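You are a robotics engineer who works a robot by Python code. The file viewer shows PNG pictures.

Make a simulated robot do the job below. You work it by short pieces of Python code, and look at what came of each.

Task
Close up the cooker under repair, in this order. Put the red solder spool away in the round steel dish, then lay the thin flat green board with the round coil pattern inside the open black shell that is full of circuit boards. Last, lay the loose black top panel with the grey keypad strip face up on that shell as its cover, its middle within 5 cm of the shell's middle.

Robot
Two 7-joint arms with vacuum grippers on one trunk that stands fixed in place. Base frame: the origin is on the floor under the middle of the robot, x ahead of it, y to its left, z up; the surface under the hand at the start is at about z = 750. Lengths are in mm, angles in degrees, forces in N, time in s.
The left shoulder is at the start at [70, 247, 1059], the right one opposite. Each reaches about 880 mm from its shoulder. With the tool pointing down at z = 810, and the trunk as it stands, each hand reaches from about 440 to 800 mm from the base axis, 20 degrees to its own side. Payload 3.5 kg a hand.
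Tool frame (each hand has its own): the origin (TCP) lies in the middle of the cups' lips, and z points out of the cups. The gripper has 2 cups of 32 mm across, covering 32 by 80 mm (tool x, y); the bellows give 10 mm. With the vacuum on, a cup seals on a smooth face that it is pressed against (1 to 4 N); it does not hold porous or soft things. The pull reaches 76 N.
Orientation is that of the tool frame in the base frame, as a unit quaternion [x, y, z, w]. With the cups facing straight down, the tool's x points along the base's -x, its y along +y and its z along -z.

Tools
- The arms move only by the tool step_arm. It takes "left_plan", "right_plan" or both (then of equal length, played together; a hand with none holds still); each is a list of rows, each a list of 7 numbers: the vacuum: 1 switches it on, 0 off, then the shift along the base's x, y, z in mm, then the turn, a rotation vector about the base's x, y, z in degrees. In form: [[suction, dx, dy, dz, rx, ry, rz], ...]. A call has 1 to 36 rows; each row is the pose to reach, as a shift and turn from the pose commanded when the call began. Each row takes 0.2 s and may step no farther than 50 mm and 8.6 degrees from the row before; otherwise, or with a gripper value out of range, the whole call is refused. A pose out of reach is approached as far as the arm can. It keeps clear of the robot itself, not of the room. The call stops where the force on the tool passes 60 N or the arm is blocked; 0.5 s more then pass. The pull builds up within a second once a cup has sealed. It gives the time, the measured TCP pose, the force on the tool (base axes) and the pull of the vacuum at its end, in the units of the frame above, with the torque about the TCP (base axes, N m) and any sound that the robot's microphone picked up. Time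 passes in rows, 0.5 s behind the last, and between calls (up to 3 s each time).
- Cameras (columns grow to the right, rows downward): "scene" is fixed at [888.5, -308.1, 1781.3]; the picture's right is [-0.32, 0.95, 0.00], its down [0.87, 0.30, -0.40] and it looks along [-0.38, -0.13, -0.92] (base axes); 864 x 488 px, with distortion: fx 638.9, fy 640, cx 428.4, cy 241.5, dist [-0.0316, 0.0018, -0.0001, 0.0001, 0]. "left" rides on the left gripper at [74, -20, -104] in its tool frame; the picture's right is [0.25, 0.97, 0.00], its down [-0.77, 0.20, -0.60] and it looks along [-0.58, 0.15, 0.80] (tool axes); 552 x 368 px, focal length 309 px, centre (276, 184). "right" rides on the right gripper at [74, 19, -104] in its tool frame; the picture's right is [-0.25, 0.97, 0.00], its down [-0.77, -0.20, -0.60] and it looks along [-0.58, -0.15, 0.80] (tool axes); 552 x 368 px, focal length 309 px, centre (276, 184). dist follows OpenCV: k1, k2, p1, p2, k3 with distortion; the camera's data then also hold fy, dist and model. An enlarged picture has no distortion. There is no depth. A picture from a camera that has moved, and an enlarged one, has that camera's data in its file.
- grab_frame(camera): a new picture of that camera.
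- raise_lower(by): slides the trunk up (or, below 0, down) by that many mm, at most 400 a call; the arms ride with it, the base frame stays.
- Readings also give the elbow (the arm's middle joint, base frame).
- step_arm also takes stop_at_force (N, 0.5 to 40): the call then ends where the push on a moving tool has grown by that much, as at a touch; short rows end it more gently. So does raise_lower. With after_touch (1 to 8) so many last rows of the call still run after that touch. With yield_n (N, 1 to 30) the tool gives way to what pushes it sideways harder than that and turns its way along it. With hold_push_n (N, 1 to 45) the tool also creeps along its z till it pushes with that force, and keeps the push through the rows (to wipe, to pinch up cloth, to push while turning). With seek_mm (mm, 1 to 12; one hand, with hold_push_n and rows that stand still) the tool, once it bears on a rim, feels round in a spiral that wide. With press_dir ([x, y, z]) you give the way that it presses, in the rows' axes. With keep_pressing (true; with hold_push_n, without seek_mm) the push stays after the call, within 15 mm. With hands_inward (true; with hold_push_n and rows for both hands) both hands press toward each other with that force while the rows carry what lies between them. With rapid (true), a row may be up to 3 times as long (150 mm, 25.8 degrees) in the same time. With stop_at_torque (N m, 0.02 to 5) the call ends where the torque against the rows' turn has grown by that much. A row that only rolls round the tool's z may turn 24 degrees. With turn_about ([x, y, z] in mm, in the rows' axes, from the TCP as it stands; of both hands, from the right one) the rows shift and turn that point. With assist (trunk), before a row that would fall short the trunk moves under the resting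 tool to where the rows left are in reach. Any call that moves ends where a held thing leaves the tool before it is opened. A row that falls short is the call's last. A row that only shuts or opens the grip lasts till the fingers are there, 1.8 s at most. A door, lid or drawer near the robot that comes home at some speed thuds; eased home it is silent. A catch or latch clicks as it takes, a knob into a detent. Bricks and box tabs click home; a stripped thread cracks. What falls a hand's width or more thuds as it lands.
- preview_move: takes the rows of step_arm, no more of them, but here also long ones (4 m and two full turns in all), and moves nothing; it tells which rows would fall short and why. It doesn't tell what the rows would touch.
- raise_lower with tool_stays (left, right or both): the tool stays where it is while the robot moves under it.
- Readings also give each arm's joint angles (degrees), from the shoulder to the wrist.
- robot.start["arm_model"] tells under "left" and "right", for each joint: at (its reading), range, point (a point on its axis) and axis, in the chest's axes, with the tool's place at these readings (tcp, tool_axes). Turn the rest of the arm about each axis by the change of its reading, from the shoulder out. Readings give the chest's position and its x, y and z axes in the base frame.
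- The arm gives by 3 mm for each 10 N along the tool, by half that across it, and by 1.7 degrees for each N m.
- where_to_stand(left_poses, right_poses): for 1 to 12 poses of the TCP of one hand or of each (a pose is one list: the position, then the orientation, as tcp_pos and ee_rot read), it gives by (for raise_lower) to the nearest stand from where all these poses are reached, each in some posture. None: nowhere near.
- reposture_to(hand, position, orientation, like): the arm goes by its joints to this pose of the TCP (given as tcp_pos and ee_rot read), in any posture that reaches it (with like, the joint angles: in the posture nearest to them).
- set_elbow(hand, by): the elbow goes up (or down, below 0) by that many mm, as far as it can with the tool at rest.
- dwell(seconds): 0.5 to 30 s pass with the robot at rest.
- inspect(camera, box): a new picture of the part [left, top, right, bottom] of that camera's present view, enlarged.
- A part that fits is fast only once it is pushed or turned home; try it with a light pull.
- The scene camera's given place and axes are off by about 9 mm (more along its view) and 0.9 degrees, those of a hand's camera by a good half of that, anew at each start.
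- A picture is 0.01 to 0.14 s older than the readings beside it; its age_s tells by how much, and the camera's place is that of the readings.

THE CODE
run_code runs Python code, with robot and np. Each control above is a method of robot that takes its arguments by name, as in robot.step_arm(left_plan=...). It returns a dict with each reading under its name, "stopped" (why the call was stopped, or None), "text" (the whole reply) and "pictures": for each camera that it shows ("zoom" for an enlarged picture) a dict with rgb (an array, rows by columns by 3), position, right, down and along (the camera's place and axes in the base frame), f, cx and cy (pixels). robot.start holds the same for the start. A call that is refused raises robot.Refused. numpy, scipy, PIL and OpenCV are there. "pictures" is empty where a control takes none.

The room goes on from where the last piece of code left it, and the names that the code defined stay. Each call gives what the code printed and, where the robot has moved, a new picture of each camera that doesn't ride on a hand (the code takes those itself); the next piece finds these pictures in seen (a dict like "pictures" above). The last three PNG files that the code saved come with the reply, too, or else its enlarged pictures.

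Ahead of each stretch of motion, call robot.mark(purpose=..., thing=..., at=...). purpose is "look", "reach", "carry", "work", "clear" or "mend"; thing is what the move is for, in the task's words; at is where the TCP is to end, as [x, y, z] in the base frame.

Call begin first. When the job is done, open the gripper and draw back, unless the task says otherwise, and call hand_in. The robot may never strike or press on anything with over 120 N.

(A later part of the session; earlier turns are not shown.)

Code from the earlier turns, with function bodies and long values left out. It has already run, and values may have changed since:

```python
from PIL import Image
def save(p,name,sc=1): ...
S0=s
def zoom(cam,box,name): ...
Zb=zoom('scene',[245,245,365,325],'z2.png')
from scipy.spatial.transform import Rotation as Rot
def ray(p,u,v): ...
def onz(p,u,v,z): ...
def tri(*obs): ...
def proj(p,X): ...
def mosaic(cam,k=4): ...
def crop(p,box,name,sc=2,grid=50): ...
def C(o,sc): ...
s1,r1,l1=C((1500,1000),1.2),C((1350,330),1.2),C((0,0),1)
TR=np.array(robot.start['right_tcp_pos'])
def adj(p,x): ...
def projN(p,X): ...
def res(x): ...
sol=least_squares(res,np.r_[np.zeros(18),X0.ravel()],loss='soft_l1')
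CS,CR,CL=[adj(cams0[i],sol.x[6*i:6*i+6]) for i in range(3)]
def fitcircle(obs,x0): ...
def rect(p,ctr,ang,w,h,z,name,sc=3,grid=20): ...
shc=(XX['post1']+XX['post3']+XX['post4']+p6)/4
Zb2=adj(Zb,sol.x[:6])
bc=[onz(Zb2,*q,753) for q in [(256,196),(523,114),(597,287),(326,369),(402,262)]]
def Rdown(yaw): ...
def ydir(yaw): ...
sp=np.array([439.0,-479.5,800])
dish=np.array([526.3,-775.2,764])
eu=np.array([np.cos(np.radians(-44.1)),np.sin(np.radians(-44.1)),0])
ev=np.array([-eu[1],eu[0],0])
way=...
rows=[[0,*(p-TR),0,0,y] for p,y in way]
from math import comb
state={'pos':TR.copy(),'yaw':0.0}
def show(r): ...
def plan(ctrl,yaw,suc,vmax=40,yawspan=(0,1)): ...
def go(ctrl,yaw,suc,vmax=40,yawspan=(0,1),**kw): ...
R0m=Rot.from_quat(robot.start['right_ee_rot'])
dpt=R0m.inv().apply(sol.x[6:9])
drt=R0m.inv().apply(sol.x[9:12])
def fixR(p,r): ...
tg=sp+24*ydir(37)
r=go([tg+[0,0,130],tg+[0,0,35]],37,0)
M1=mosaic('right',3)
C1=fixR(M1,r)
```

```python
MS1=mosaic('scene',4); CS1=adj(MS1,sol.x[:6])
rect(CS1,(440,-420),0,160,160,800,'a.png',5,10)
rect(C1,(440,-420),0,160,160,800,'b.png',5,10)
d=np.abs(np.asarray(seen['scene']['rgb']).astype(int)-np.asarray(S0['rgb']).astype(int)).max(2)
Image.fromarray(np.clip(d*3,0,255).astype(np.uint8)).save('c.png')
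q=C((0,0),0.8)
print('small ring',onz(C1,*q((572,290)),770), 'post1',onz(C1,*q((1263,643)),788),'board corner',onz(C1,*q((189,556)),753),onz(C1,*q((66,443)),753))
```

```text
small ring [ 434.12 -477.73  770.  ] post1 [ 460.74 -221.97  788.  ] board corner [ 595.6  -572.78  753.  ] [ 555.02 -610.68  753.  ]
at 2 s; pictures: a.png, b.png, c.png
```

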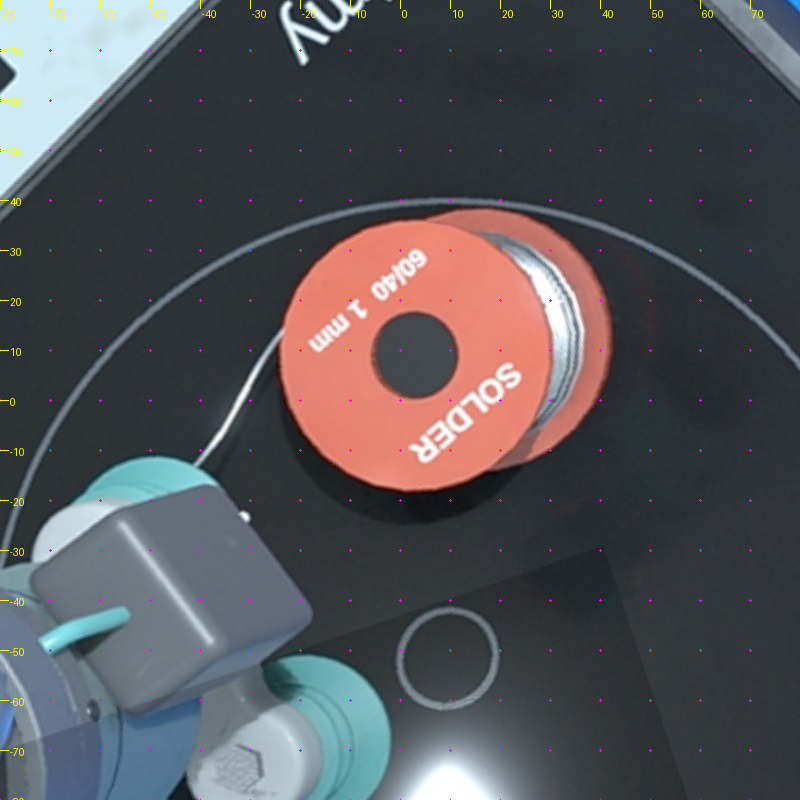

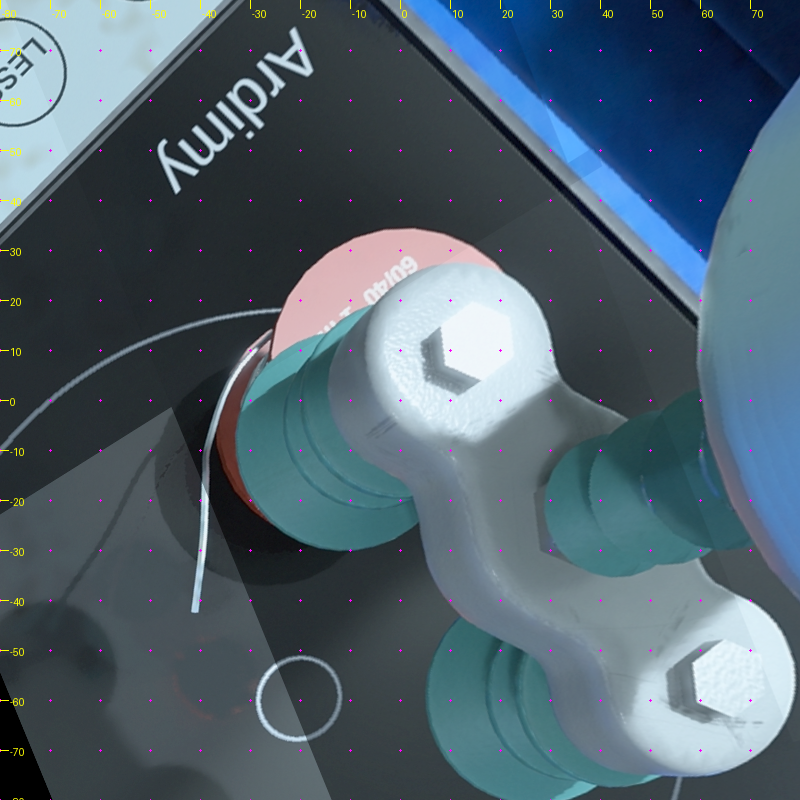

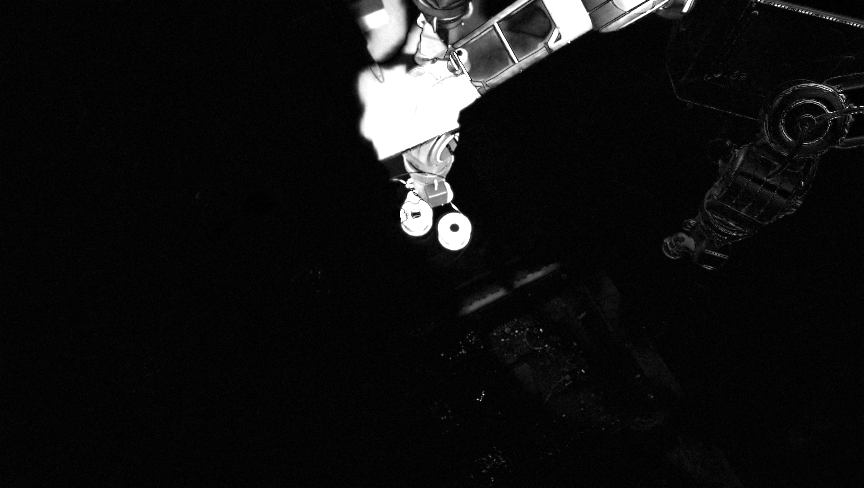

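```python
sp=np.array([441.3,-412.5,800]); tg=sp+24*ydir(37)
state['pos']=np.array(r['right_tcp_pos'])
robot.mark(purpose='reach',thing='red solder spool',at=[float(v) for v in tg])
r=go([tg+[0,0,38],tg+[0,0,10]],37,0,vmax=30)
g=robot.grab_frame(camera='right'); save(g['pictures']['right'],'a.png',2)
def redctr(p):
    a=np.asarray(p['rgb']).astype(int); m=(a[...,0]>a[...,1]+35)&(a[...,0]>a[...,2]+35); m[:100]=0; m[260:]=0; m[:,:120]=0; m[:,330:]=0
    return m.sum()
print(redctr(g['pictures']['right']))
if redctr(g['pictures']['right'])>500:
    r=go([tg+[0,0,-10]],37,1,vmax=8,stop_at_force=3)
    g=robot.grab_frame(camera='right'); save(g['pictures']['right'],'b.png',2)
```

```text
t 3.8 stopped None pos [428.7, -390.4, 810.5] rot [-0.315, 0.949, 0.001, 0.0] F [-0.5, 0.0, -0.6] M [0.01, 0.01, 0.02] pull 0.0 J [132.0, -4.5, -36.7, 121.4, -30.6, -16.2, -51.5] elb [352.0, -238.6, 1280.4]
917
t 5.1 stopped stopped in row 3 (right hand): the force on the tool changed by as much as was asked; the commanded pose now lies on the row's line, as far along as the tool got pos [428.8, -389.6, 801.0] rot [-0.316, 0.949, -0.01, 0.004] F [-0.4, -0.4, -0.4] M [-0.71, -0.53, 0.0] pull 38.2 J [130.6, -4.8, -36.2, 121.9, -29.7, -13.2, -51.3] elb [360.1, -237.3, 1273.1]
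clock: 5.1
left_tcp_pos: [452.1, -78.9, 966.1]
left_ee_rot: [0.0, 1.0, 0.0, 0.0]
left_force: [-0.4, 0.1, 0.1]
left_moment: [0.01, -0.02, 0.01]
left_pull: 0.0
left_joint angles: [135.2, -8.5, 64.1, 91.0, 54.9, -44.0, 13.1]
left_elbow: [326.3, 166.7, 1295.3]
right_tcp_pos: [428.8, -389.6, 801.0]
right_ee_rot: [-0.316, 0.949, -0.01, 0.004]
right_force: [-0.4, -0.4, -0.4]
right_moment: [-0.71, -0.53, 0.0]
right_pull: 38.2
right_joint angles: [130.6, -4.8, -36.2, 121.9, -29.7, -13.2, -51.3]
right_elbow: [360.1, -237.3, 1273.1]
right joints allow a turn about the tool's z of: [230.0, -120.0]
trunk travel left (down, up): [-555.0, 285.0]
chest position: [-0.4, 0.4, 1059.1]
chest axes: [[1.0, 0.0, -0.0003], [0.0, 1.0, 0.0003], [0.0003, -0.0003, 1.0]]
stopped in row 3 (right hand): the force on the tool changed by as much as was asked; the commanded pose now lies on the row's line, as far along as the tool got
at 5 s; pictures: scene, a.png, b.png
```

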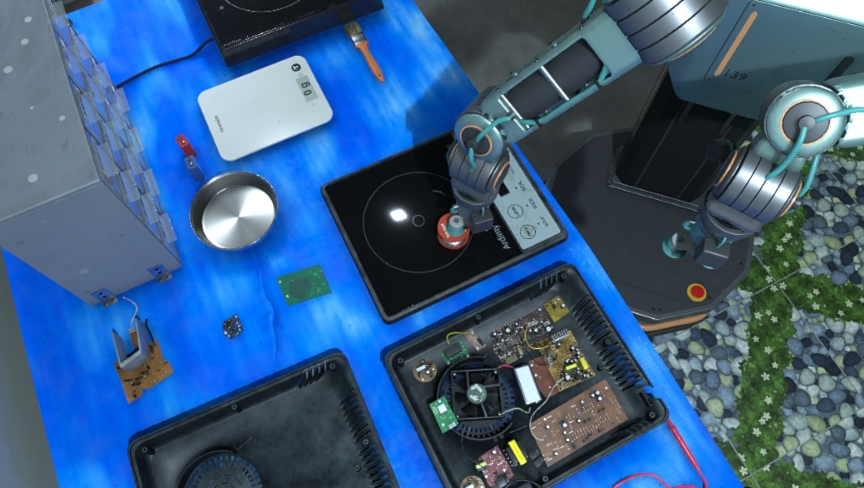

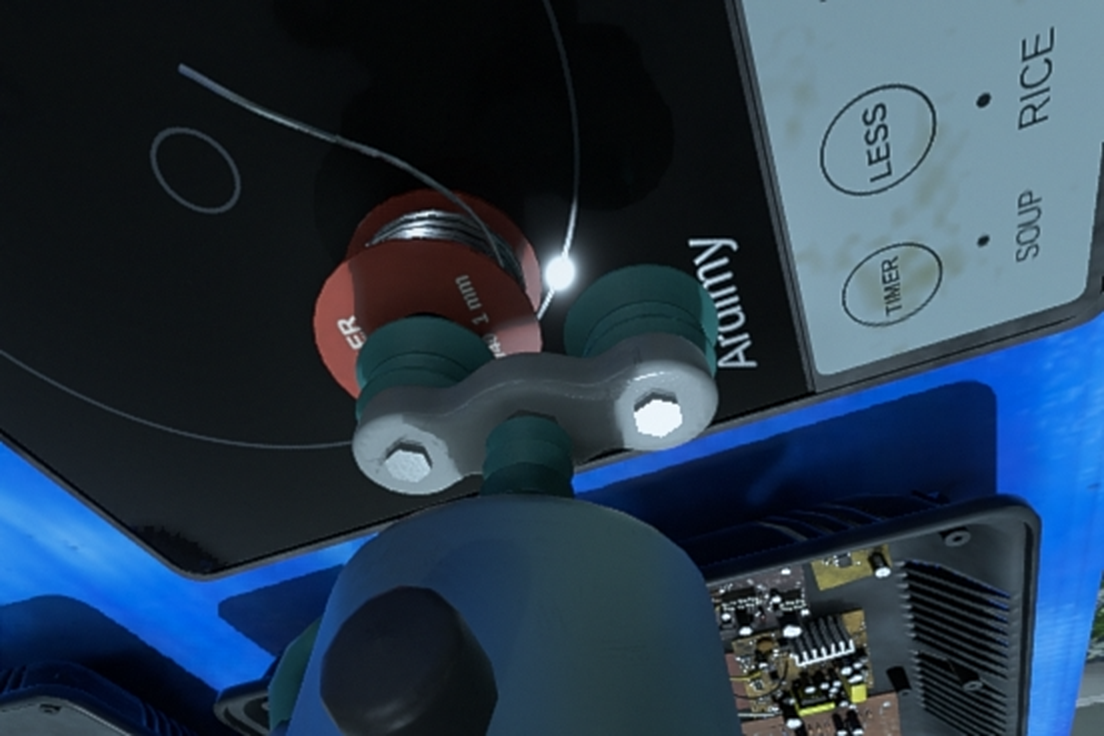

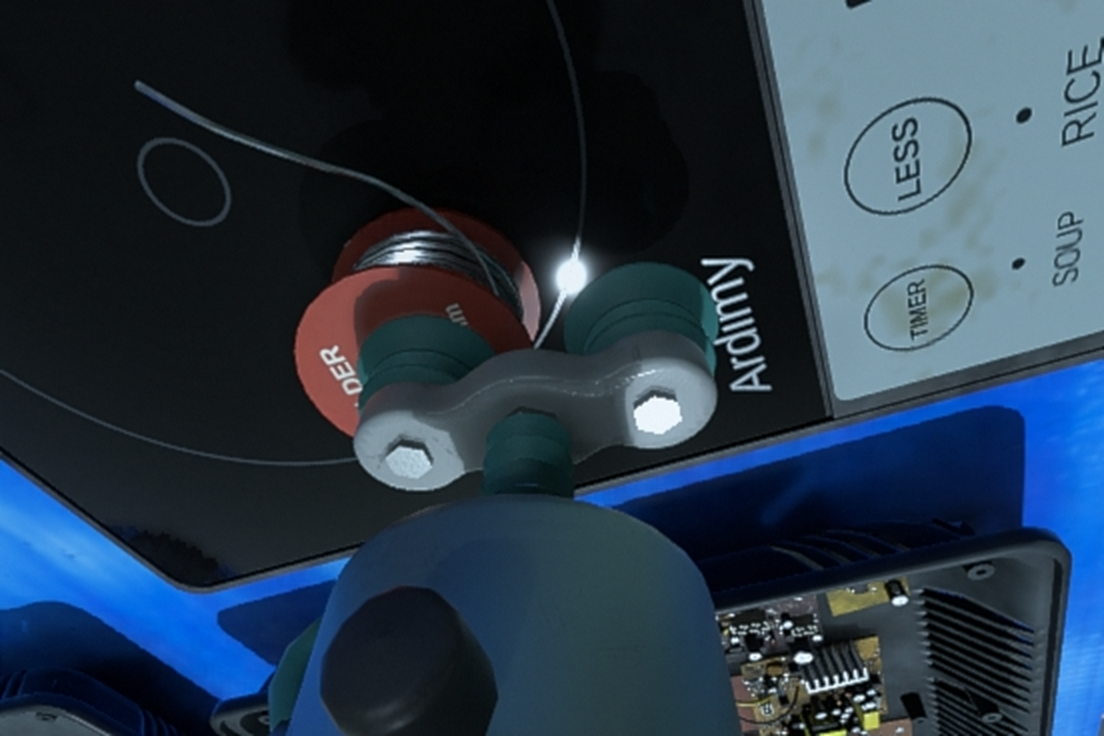

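```python
tg=np.array([515.0,-757.0,795])
robot.mark(purpose='carry',thing='red solder spool',at=[float(v) for v in tg])
p0=state['pos'].copy()
r=go([p0+[0,0,100],tg+[0,0,115],tg+[0,0,30]],37,1,vmax=42)
M2=mosaic('right',2); C2=fixR(M2,r); r_2=r
crop(M2,(0,0,1104,736),'a.png',1.2,100)
rect(C2,dish[:2],0,200,200,793.5,'b.png',4,10)
```

```text
t 9.9 stopped None pos [512.3, -757.7, 825.8] rot [-0.315, 0.949, -0.002, 0.0] F [-0.3, -0.3, -2.1] M [-0.64, -0.51, -0.01] pull 37.7 J [105.8, 48.8, -21.7, 28.7, -27.6, -69.4, -62.2] elb [297.1, -521.7, 1093.2]
at 10 s; pictures: scene, a.png, b.png
```

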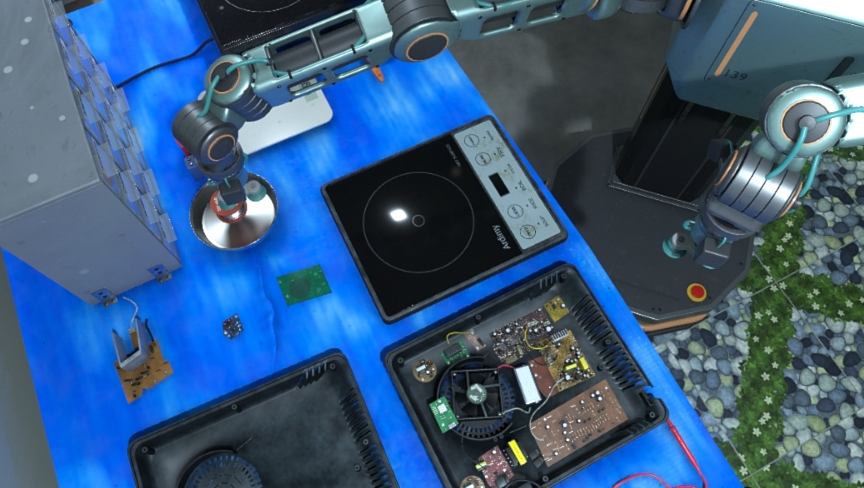

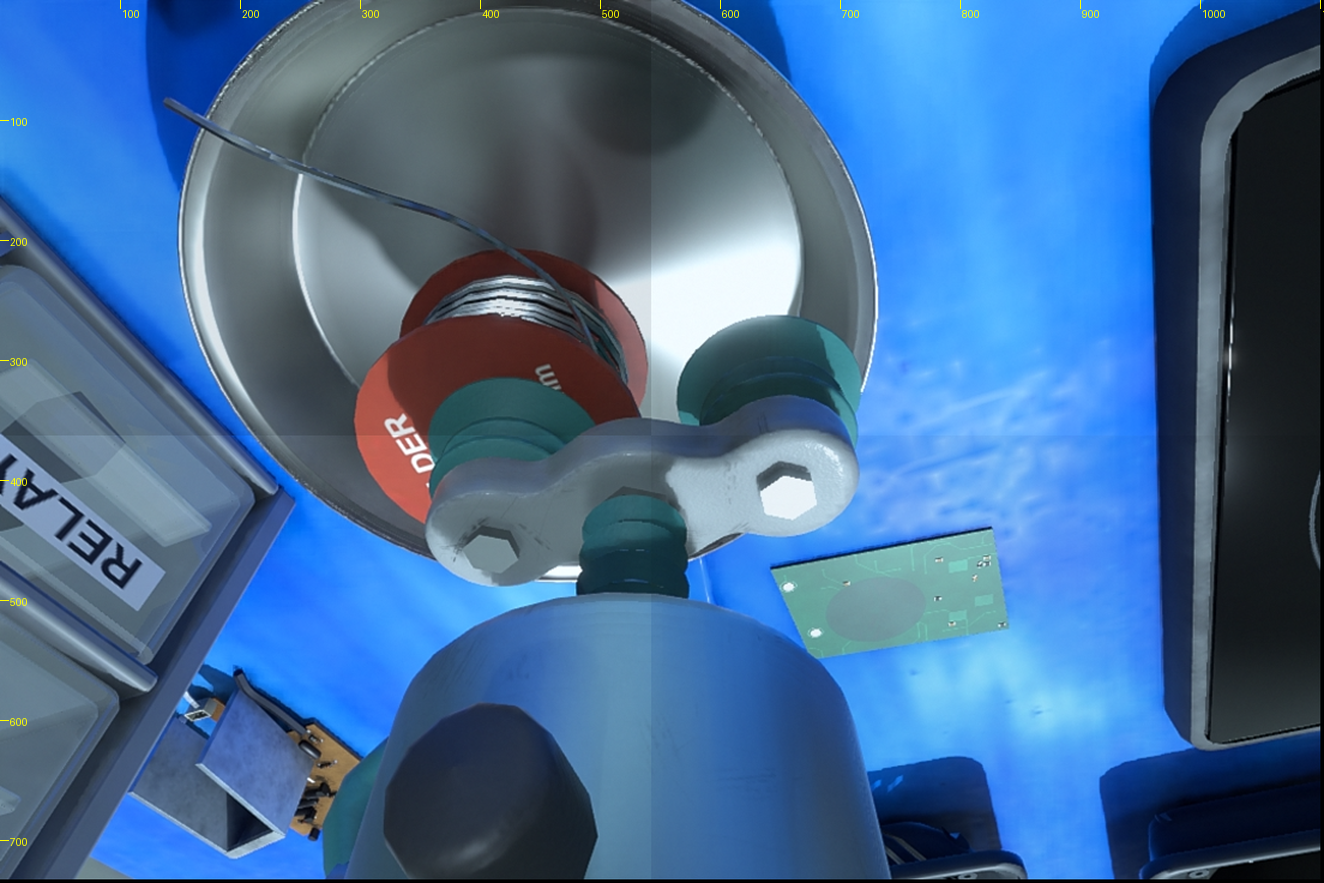

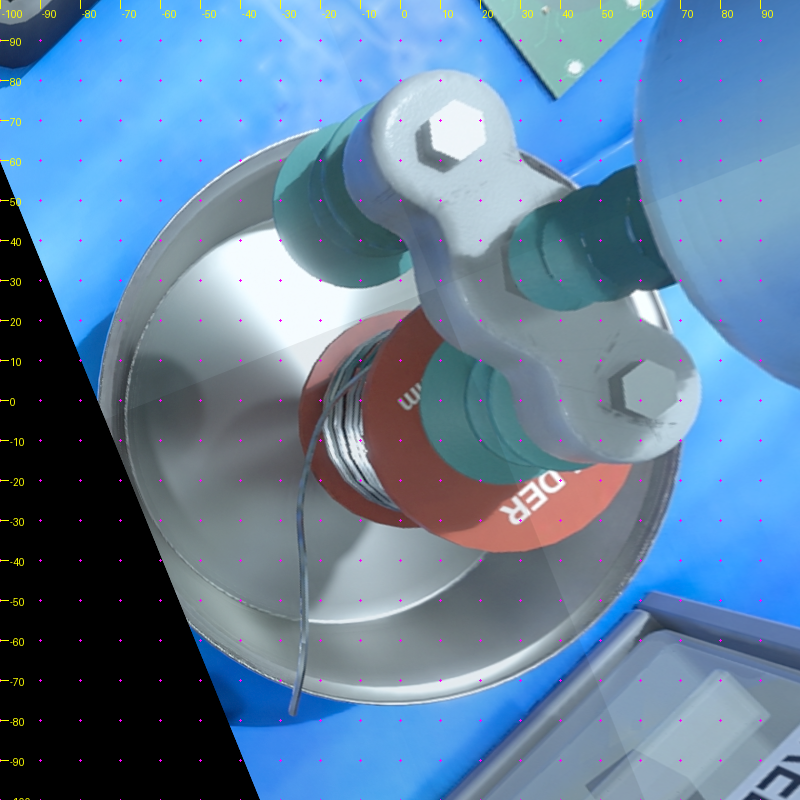

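```python
def touch(dz,suc,F,step=4,dxy=(0,0)):
    n=int(np.ceil(abs(dz)/step)); p0=state['pos'].copy()
    rows=[[suc,dxy[0]*min(1,k/3),dxy[1]*min(1,k/3),dz*k/n,0,0,0] for k in range(1,n+1)]
    r=robot.step_arm(right_plan=rows,stop_at_force=F); show(r)
    state['pos']=np.array([p0[0]+dxy[0],p0[1]+dxy[1],r['right_tcp_pos'][2] if r['stopped'] else p0[2]+dz])
    return r
r=touch(-46,1,3,4)
g=robot.grab_frame(camera='right'); save(g['pictures']['right'],'a.png',2)
q=C((0,0),1.2)
print([onz(C2,*q(c),752.5) for c in [(771,568),(991,528),(1010,629),(820,658),(876,609)]]); print(bc)
```

```text
t 12.4 stopped stopped in row 10 (right hand): the force on the tool changed by as much as was asked; the commanded pose now lies on the row's line, as far along as the tool got pos [517.0, -762.7, 794.6] rot [-0.315, 0.949, -0.002, 0.0] F [0.5, -0.6, -1.9] M [-0.69, -0.53, -0.05] pull 37.4 J [96.8, 50.0, -12.1, 21.5, -21.9, -71.4, -66.6] elb [297.9, -527.4, 1054.9]
[array([ 602.33, -675.48,  752.5 ]), array([ 557.  , -615.64,  752.5 ]), array([ 597.93, -575.91,  752.5 ]), array([ 640.76, -634.06,  752.5 ]), array([ 607.22, -629.33,  752.5 ])]
[array([ 604.23, -671.68,  753.  ]), array([ 558.23, -611.24,  753.  ]), array([ 598.78, -572.48,  753.  ]), array([ 643.91, -633.14,  753.  ]), array([ 609.12, -625.82,  753.  ])]
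at 12 s; pictures: scene, a.png
```

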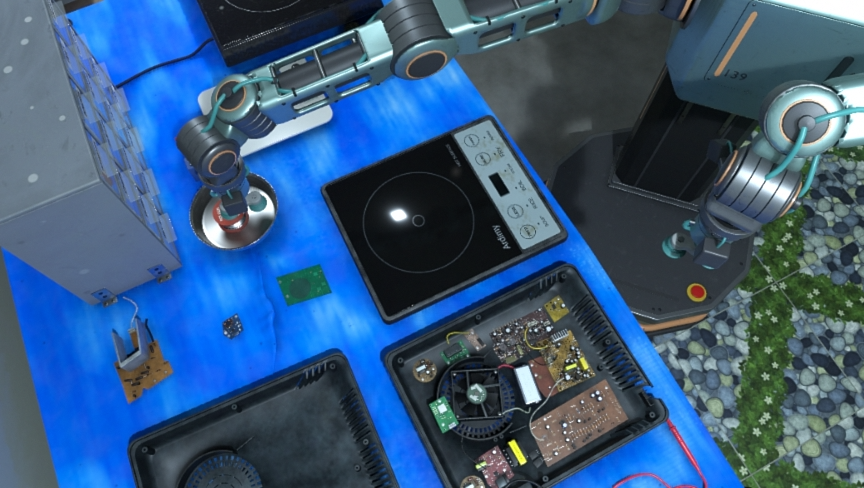

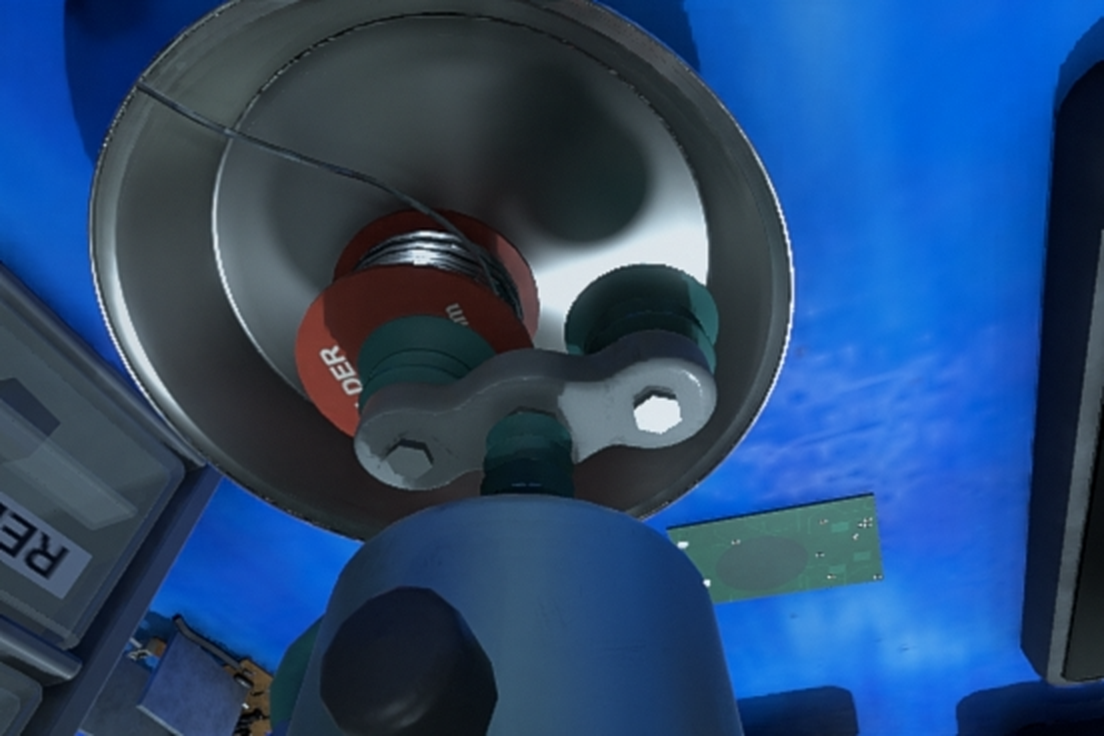

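```python
robot.mark(purpose='clear',thing='red solder spool',at=[515.0,-757.0,793.0])
r=robot.step_arm(right_plan=[[1,0,0,-1.5,0,0,0],[0,0,0,-1.5,0,0,0]]); show(r); state['pos'][2]-=1.5
if r['right_pull']>2:
    r=robot.dwell(seconds=0.5); show(r)
coil=np.array([607.3,-627.5,752.5]); tg=coil+24*ydir(37)
robot.mark(purpose='reach',thing='green board with the round coil pattern',at=[float(v) for v in tg])
p0=state['pos'].copy()
ctrl=[p0+[0,0,70],p0+[0,10,75],tg+[0,0,110],tg+[0,0,25]]
print(np.array(plan(ctrl,37,0))[:,1:4]+p0)
r=go(ctrl,37,0,vmax=36)
M3=mosaic('right',2); C3=fixR(M3,r); r_3=r
crop(M3,(0,0,1104,736),'a.png',1.2,100)
rect(C3,coil[:2],0,160,160,752.5,'b.png',5,10)
```

```text
t 13.8 stopped None pos [515.1, -759.3, 794.6] rot [-0.315, 0.949, -0.002, 0.0] F [-0.2, -0.1, 0.2] M [0.0, 0.0, 0.01] pull 0.0 J [98.7, 49.7, -15.3, 24.4, -24.9, -69.3, -64.1] elb [294.9, -523.0, 1062.3]
[[ 515.01 -756.95  800.07]
 [ 515.36 -755.77  818.94]
 [ 519.85 -745.41  843.82]
 [ 533.83 -717.37  854.91]
 [ 550.9  -684.94  852.2 ]
 [ 567.62 -654.01  841.41]
 [ 581.54 -628.68  824.  ]
 [ 590.01 -613.43  802.49]
 [ 592.65 -608.69  784.46]
 [ 592.86 -608.33  777.5 ]]
t 16.5 stopped None pos [591.7, -607.9, 780.3] rot [-0.315, 0.949, -0.002, 0.0] F [-0.9, 0.6, -0.6] M [0.0, 0.0, -0.02] pull 0.1 J [108.7, 28.9, -28.5, 51.6, -30.3, -51.4, -48.0] elb [368.5, -431.7, 1130.5]
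at 16 s; pictures: scene, a.png, b.png
```

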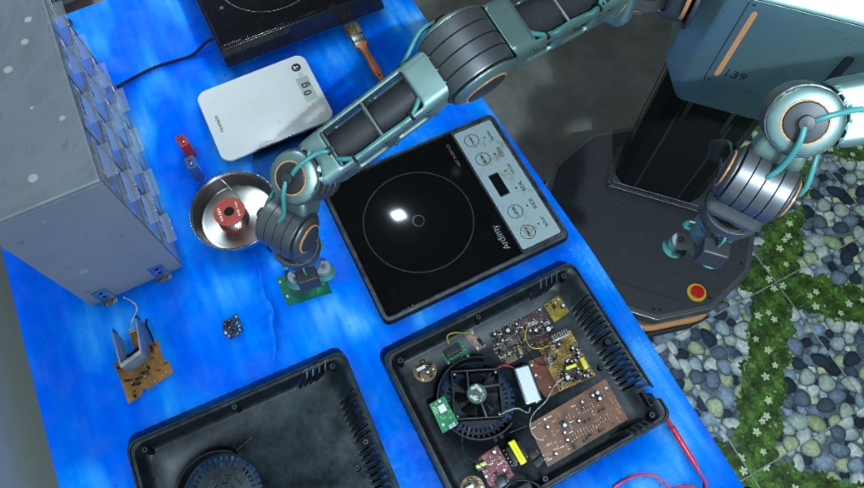

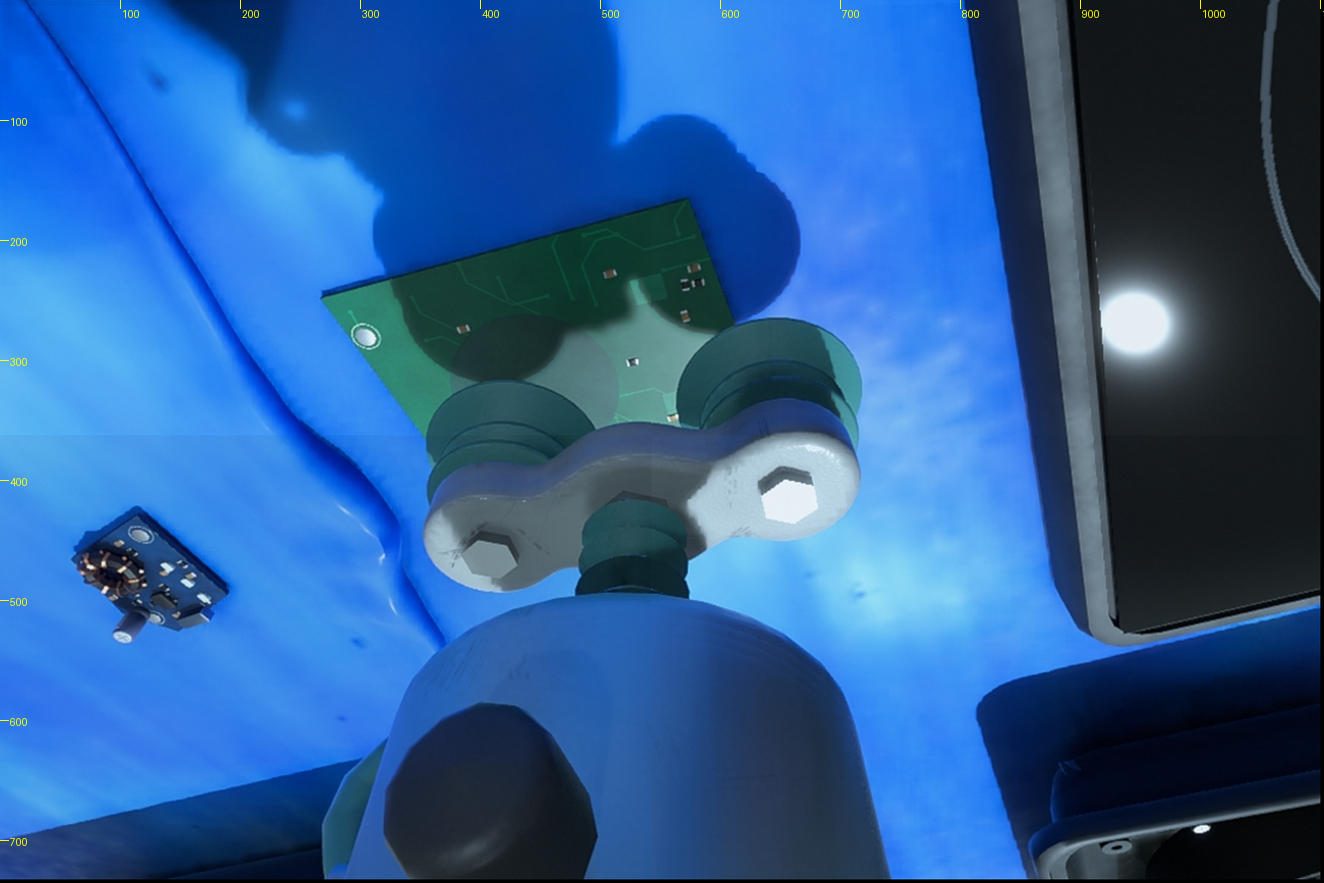

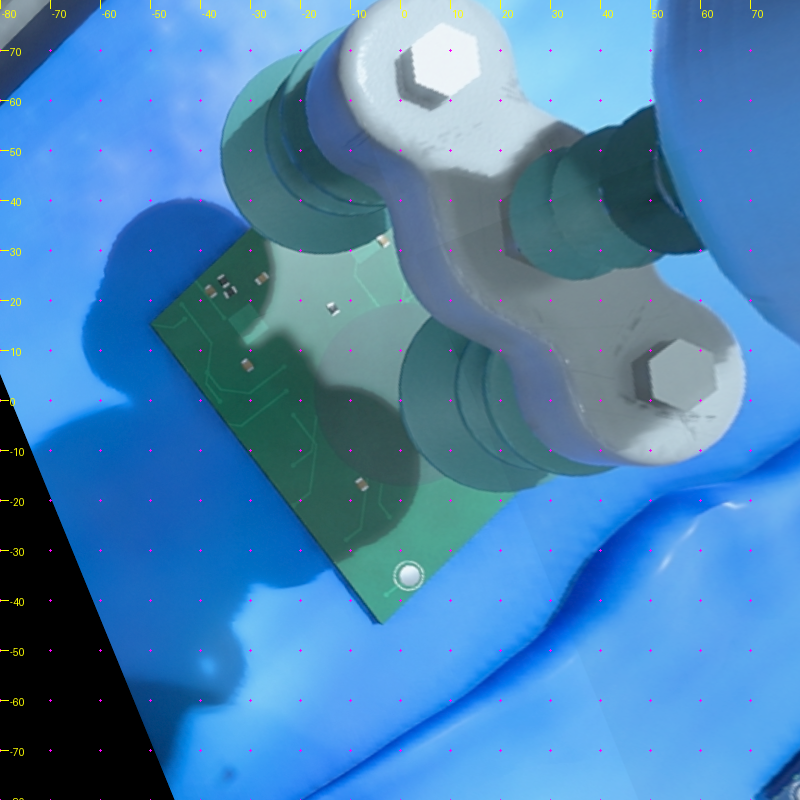

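```python
r=touch(-34,1,3,4.5,dxy=(1.5,0))
g=robot.grab_frame(camera='right'); save(g['pictures']['right'],'a.png',2)
# heights of the caps on the brown board
def uvz(X): d=np.array(X)-shc; return np.array([d@eu,d@ev,X[2]])
for a,b in [((1083,716),(993,494)),((1071,686),(990,475)),((1047,700),(968,508)),((997,732),(913,551)),((982,822),(901,611)),((913,842),(836,654)),((913,878),(837,674)),((927,913),(852,682)),((831,850),(759,685)),((872,980),(806,737))]:
    X,e=tri((CS,*s1(a)),(CR,*r1(b))); print(uvz(X),e)
for a in [(742,830),(1111,620),(1221,811),(833,1044)]: print(uvz(onz(CS,*s1(a),764.3)))
```

```text
t 18.6 stopped stopped in row 8 (right hand): the force on the tool changed by as much as was asked; the commanded pose now lies on the row's line, as far along as the tool got pos [594.6, -611.1, 751.5] rot [-0.314, 0.949, -0.004, 0.001] F [0.7, -0.2, 1.2] M [-0.08, -0.06, -0.03] pull 10.9 J [104.4, 29.8, -26.2, 48.4, -29.6, -50.5, -47.8] elb [371.6, -437.7, 1106.9]
[-97.46  67.25 767.8 ] [0.6, 0.6]
[-100.57   57.96  767.9 ] [0.7, 0.7]
[-89.61  58.29 772.7 ] [0.5, 0.5]
[-69.72  59.46 772.9 ] [0.1, 0.1]
[-50.78  80.59 772.9 ] [0.2, 0.2]
[-27.73  75.91 775.4 ] [0.0, 0.0]
[-21.79  85.01 775.5 ] [0.2, 0.2]
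[-20.91  95.89 773.5 ] [0.2, 0.2]
[ -4.12  66.35 774.8 ] [0.1, 0.1]
[  4.9  104.75 774.8 ] [0.0, 0.0]
[ 15.23  48.02 764.3 ]
[-123.93   45.83  764.3 ]
[-121.28  111.75  764.3 ]
[ 23.13 115.23 764.3 ]
at 19 s; pictures: scene, a.png
```

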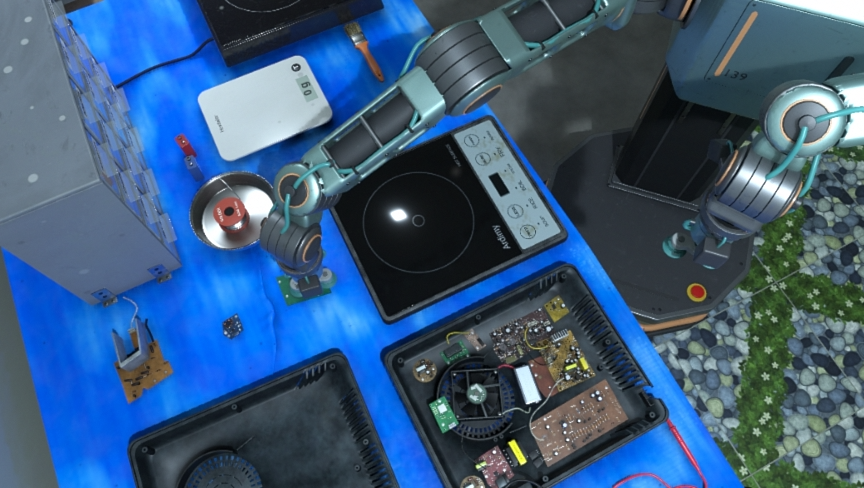

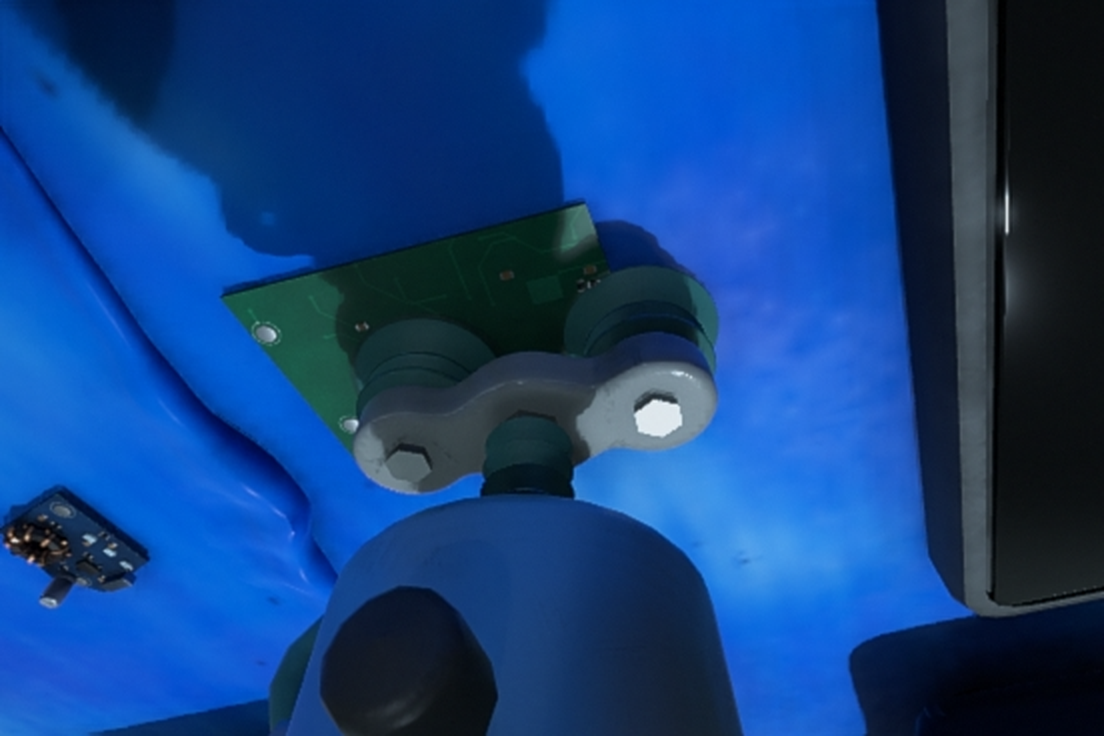

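```python
r=robot.dwell(seconds=0.5); show(r)
```

```text
t 19.1 stopped None pos [594.7, -611.0, 751.4] rot [-0.315, 0.949, -0.002, 0.001] F [0.4, 0.3, 1.2] M [-0.04, -0.06, 0.02] pull 10.7 J [104.4, 29.8, -26.1, 48.4, -29.6, -50.5, -47.8] elb [371.6, -437.7, 1106.9]
at 19 s; pictures: scene
```

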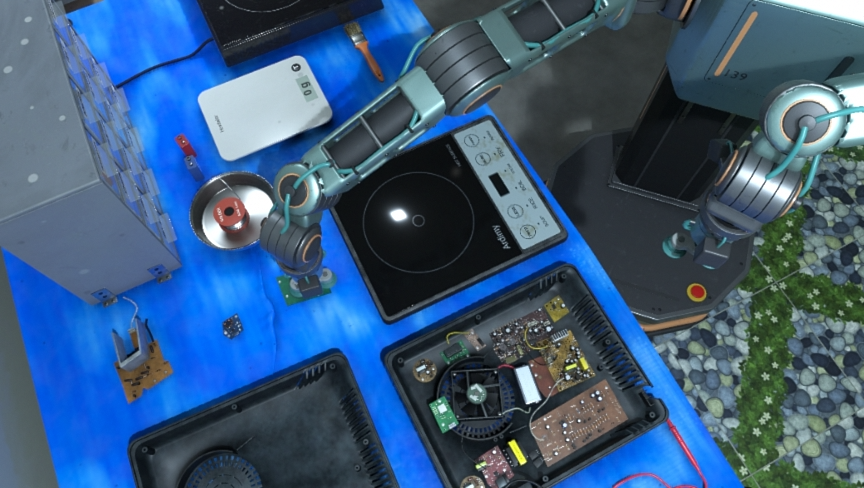

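```python
bt=shc-52*eu+74*ev; tg=np.array([bt[0]-7.5,bt[1]+10.5,777.0]); print(tg)
robot.mark(purpose='carry',thing='green board with the round coil pattern',at=[float(v) for v in tg])
p0=state['pos'].copy()
ctrl=[p0+[0,0,80],p0+[0,15,110],tg+[0,-15,90],tg+[0,0,75],tg+[0,0,22]]
print(np.array(plan(ctrl,46,1,42))[:,1:4]+p0)
r=go(ctrl,46,1,vmax=42,yawspan=(0.1,0.85))
M4=mosaic('right',2); C4=fixR(M4,r); r_4=r
crop(M4,(0,0,1104,736),'a.png',1.2,100)
z=zoom('scene',[480,320,680,470],'b.png'); z=zoom('left',[60,100,300,300],'c.png')
```

```text
[ 661.64 -132.99  777.  ]
[[ 594.36 -608.31  755.51]
 [ 594.4  -607.82  766.98]
 [ 594.83 -604.12  784.66]
 [ 596.57 -590.82  804.21]
 [ 599.89 -566.7   819.57]
 [ 604.24 -535.83  830.49]
 [ 609.25 -500.69  838.42]
 [ 614.72 -462.64  844.22]
 [ 620.47 -422.74  848.37]
 [ 626.37 -381.89  851.13]
 [ 632.29 -340.98  852.61]
 [ 638.08 -300.86  852.88]
 [ 643.62 -262.4   851.89]
 [ 648.77 -226.46  849.53]
 [ 653.39 -193.98  845.48]
 [ 657.29 -166.07  839.11]
 [ 660.19 -144.76  828.89]
 [ 661.48 -134.56  814.36]
 [ 661.64 -133.04  803.01]
 [ 661.64 -132.99  799.  ]]
t 24.9 stopped None pos [663.4, -136.8, 799.4] rot [-0.387, 0.922, -0.003, 0.001] F [-0.8, -1.2, 0.0] M [-0.06, -0.08, -0.02] pull 10.6 J [116.6, -9.0, 5.9, 68.2, 2.2, -47.8, -36.6] elb [399.1, -187.0, 1187.5]
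b.png (486, 864, 3) {'position': array([ 888.5, -308.1, 1781.3]), 'right': array([-0.32,  0.95,  0.  ]), 'down': array([ 0.87,  0.3 , -0.4 ]), 'along': array([-0.38, -0.13, -0.92]), 'f': 2047.8, 'cx': -57.7, 'cy': -251.6, 'age_s': 0.042}
c.png (368, 552, 3) {'position': array([ 379.2,  -98.4, 1070. ]), 'right': array([-0.25,  0.97,  0.  ]), 'down': array([0.77, 0.2 , 0.6 ]), 'along': array([ 0.58,  0.15, -0.8 ]), 'f': 569.1, 'cx': 452.6, 'cy': 154.6, 'age_s': 0.041}
at 25 s; pictures: scene, a.png, b.png, c.png
```

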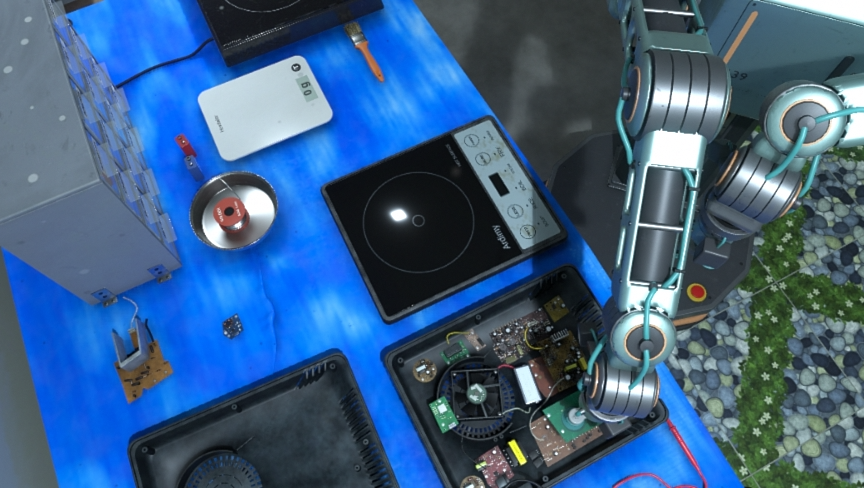

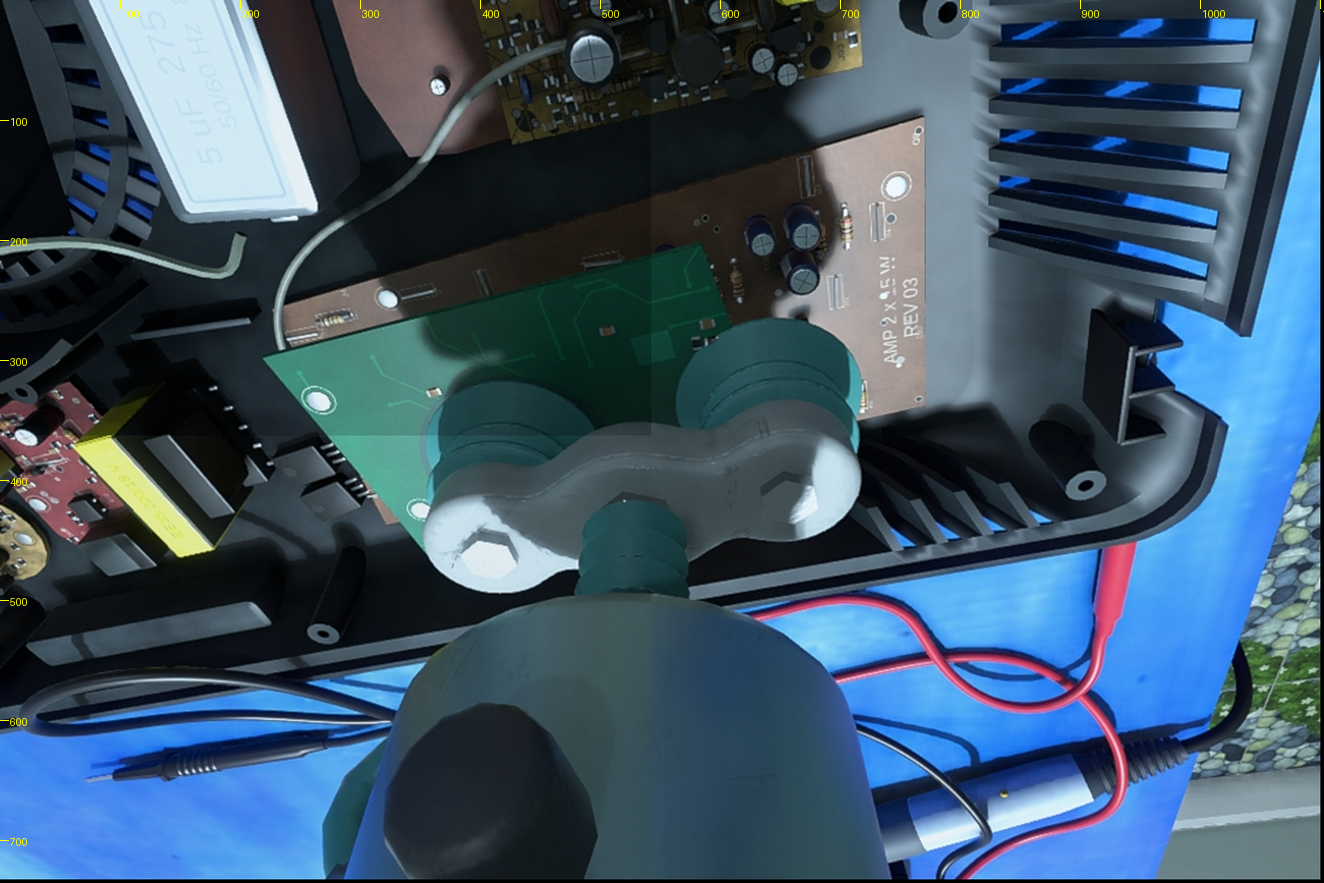

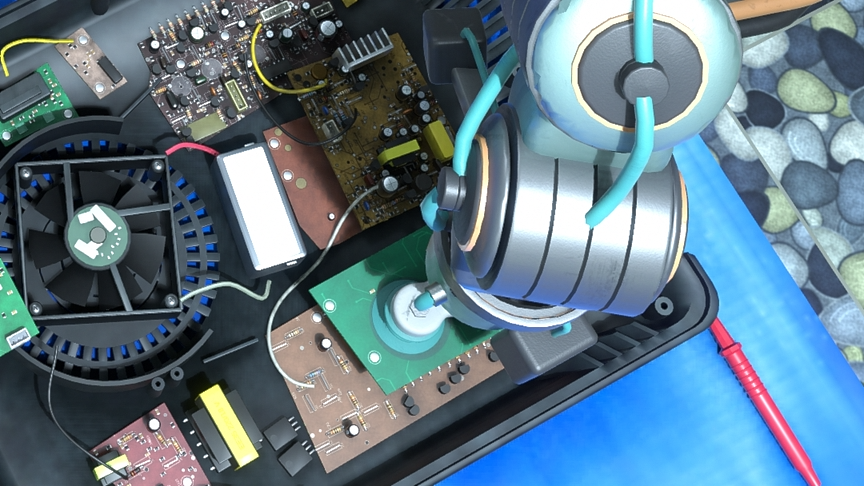

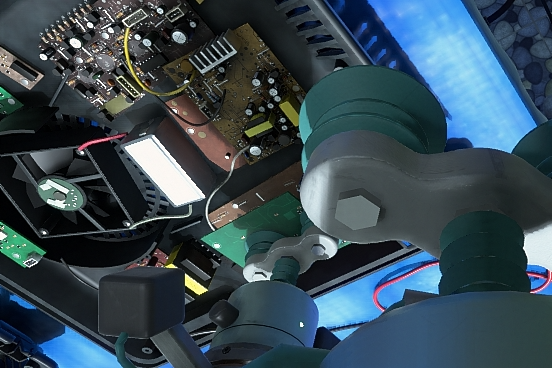

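```python
r=touch(-38,1,2.5,3.5)
g=robot.grab_frame(camera='right'); save(g['pictures']['right'],'a.png',2)
z=zoom('left',[110,160,260,270],'c.png')
```

```text
t 27.1 stopped stopped in row 9 (right hand): the force on the tool changed by as much as was asked; the commanded pose now lies on the row's line, as far along as the tool got pos [664.1, -136.1, 775.0] rot [-0.387, 0.922, -0.003, 0.002] F [0.3, 0.9, -0.3] M [-0.08, -0.08, -0.02] pull 10.2 J [113.7, -9.2, 5.4, 67.1, 2.2, -46.0, -36.7] elb [408.1, -184.5, 1174.4]
c.png (368, 552, 3) {'position': array([ 378.9,  -98.2, 1070.1]), 'right': array([-0.25,  0.97,  0.  ]), 'down': array([0.77, 0.2 , 0.6 ]), 'along': array([ 0.58,  0.15, -0.8 ]), 'f': 1034.8, 'cx': 580.4, 'cy': 80.3, 'age_s': 0.042}
at 27 s; pictures: scene, a.png, c.png
```

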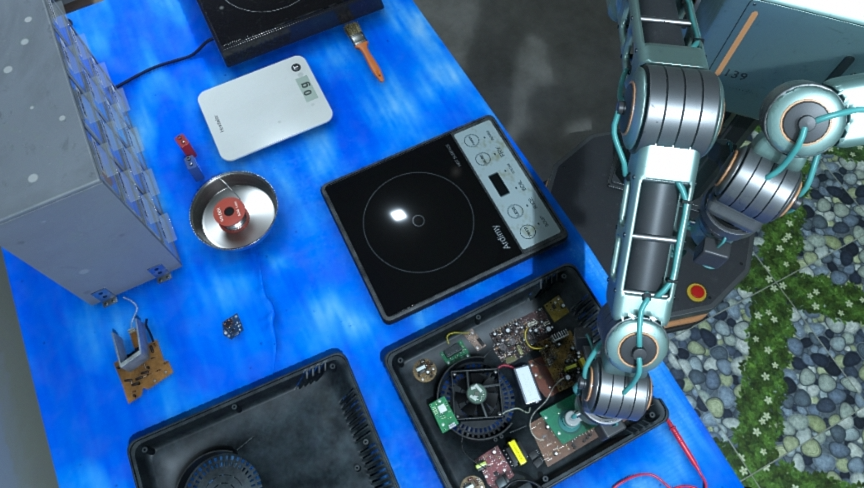

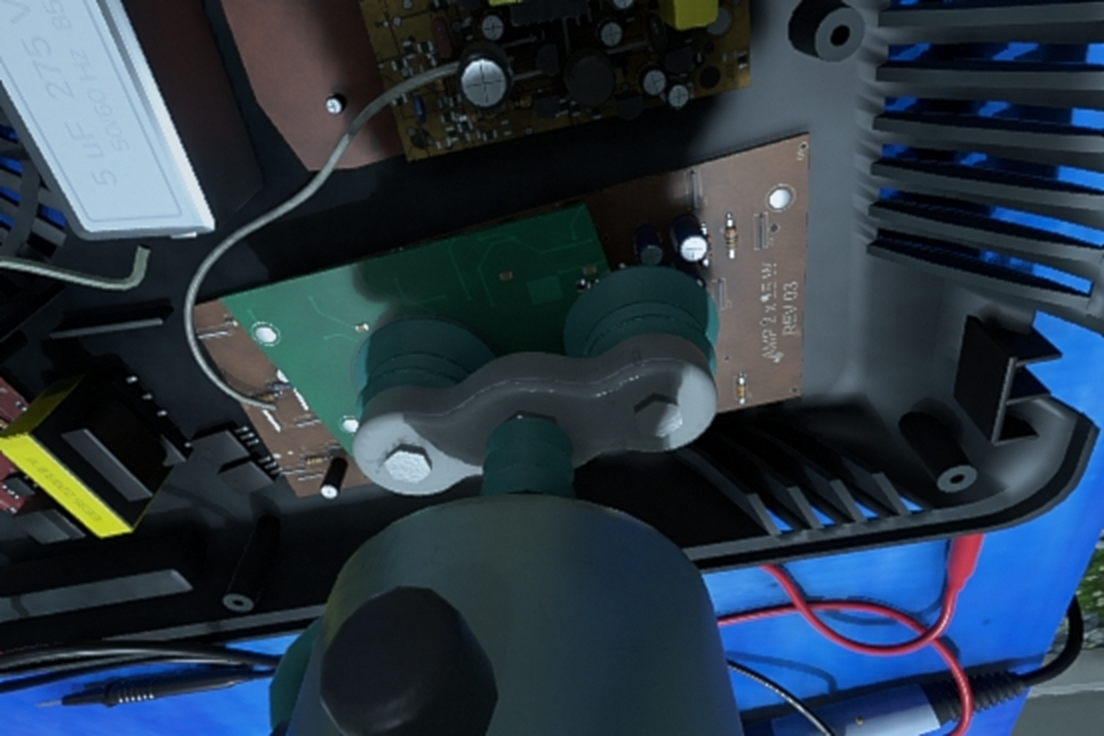

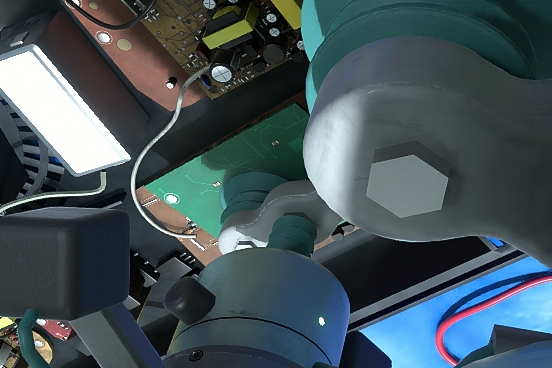

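```python
robot.mark(purpose='clear',thing='green board with the round coil pattern',at=[float(v) for v in state['pos']])
r=robot.step_arm(right_plan=[[0,0,0,0,0,0,0]]); show(r)
if r['right_pull']>2:
    r=robot.dwell(seconds=0.5); show(r)
tg=np.array([403.0,-446.5,769.0])
robot.mark(purpose='reach',thing='black top panel',at=[float(v) for v in tg])
p0=state['pos'].copy()
ctrl=[p0+[0,0,80],p0+[-10,-10,100],tg+[0,0,110],tg+[0,0,20]]
print(np.array(plan(ctrl,46,0,42))[:,1:4]+p0)
r=go(ctrl,46,0,vmax=42)
M5=mosaic('right',2); C5=fixR(M5,r); r_5=r
crop(M5,(0,0,1104,736),'a.png',1.2,100)
z=zoom('scene',[480,320,680,470],'b.png'); z=zoom('left',[110,160,260,270],'c.png')
```

```text
t 27.9 stopped None pos [663.2, -138.0, 774.4] rot [-0.387, 0.922, -0.003, 0.002] F [0.4, 0.6, 0.2] M [0.01, 0.0, 0.02] pull 0.0 J [113.8, -9.2, 5.4, 67.5, 2.2, -45.7, -36.7] elb [405.0, -186.3, 1171.6]
[[ 661.63 -133.    779.26]
 [ 661.32 -133.34  791.39]
 [ 659.01 -136.01  810.03]
 [ 650.08 -146.62  830.39]
 [ 633.45 -166.56  844.79]
 [ 612.61 -191.69  853.32]
 [ 589.41 -219.76  858.06]
 [ 564.81 -249.57  860.06]
 [ 539.58 -280.2   859.84]
 [ 514.4  -310.8   857.65]
 [ 489.96 -340.53  853.58]
 [ 466.95 -368.54  847.65]
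 [ 446.11 -393.93  839.8 ]
 [ 428.26 -415.69  829.91]
 [ 414.44 -432.54  817.9 ]
 [ 406.   -442.84  804.47]
 [ 403.21 -446.24  793.25]
 [ 403.   -446.5   789.  ]]
t 32.0 stopped None pos [405.3, -451.2, 787.0] rot [-0.389, 0.921, -0.002, 0.0] F [-0.1, -0.3, 0.3] M [0.0, 0.0, -0.01] pull 0.2 J [137.9, 17.7, -26.8, 120.0, -5.9, -15.0, -75.4] elb [315.6, -368.3, 1291.7]
b.png (486, 864, 3) {'position': array([ 888.5, -308.1, 1781.3]), 'right': array([-0.32,  0.95,  0.  ]), 'down': array([ 0.87,  0.3 , -0.4 ]), 'along': array([-0.38, -0.13, -0.92]), 'f': 2047.8, 'cx': -57.7, 'cy': -251.6, 'age_s': 0.051}
c.png (368, 552, 3) {'position': array([ 379. ,  -98.4, 1070.1]), 'right': array([-0.25,  0.97,  0.  ]), 'down': array([0.77, 0.2 , 0.6 ]), 'along': array([ 0.58,  0.15, -0.8 ]), 'f': 1034.8, 'cx': 580.4, 'cy': 80.3, 'age_s': 0.05}
at 32 s; pictures: scene, a.png, b.png, c.png
```

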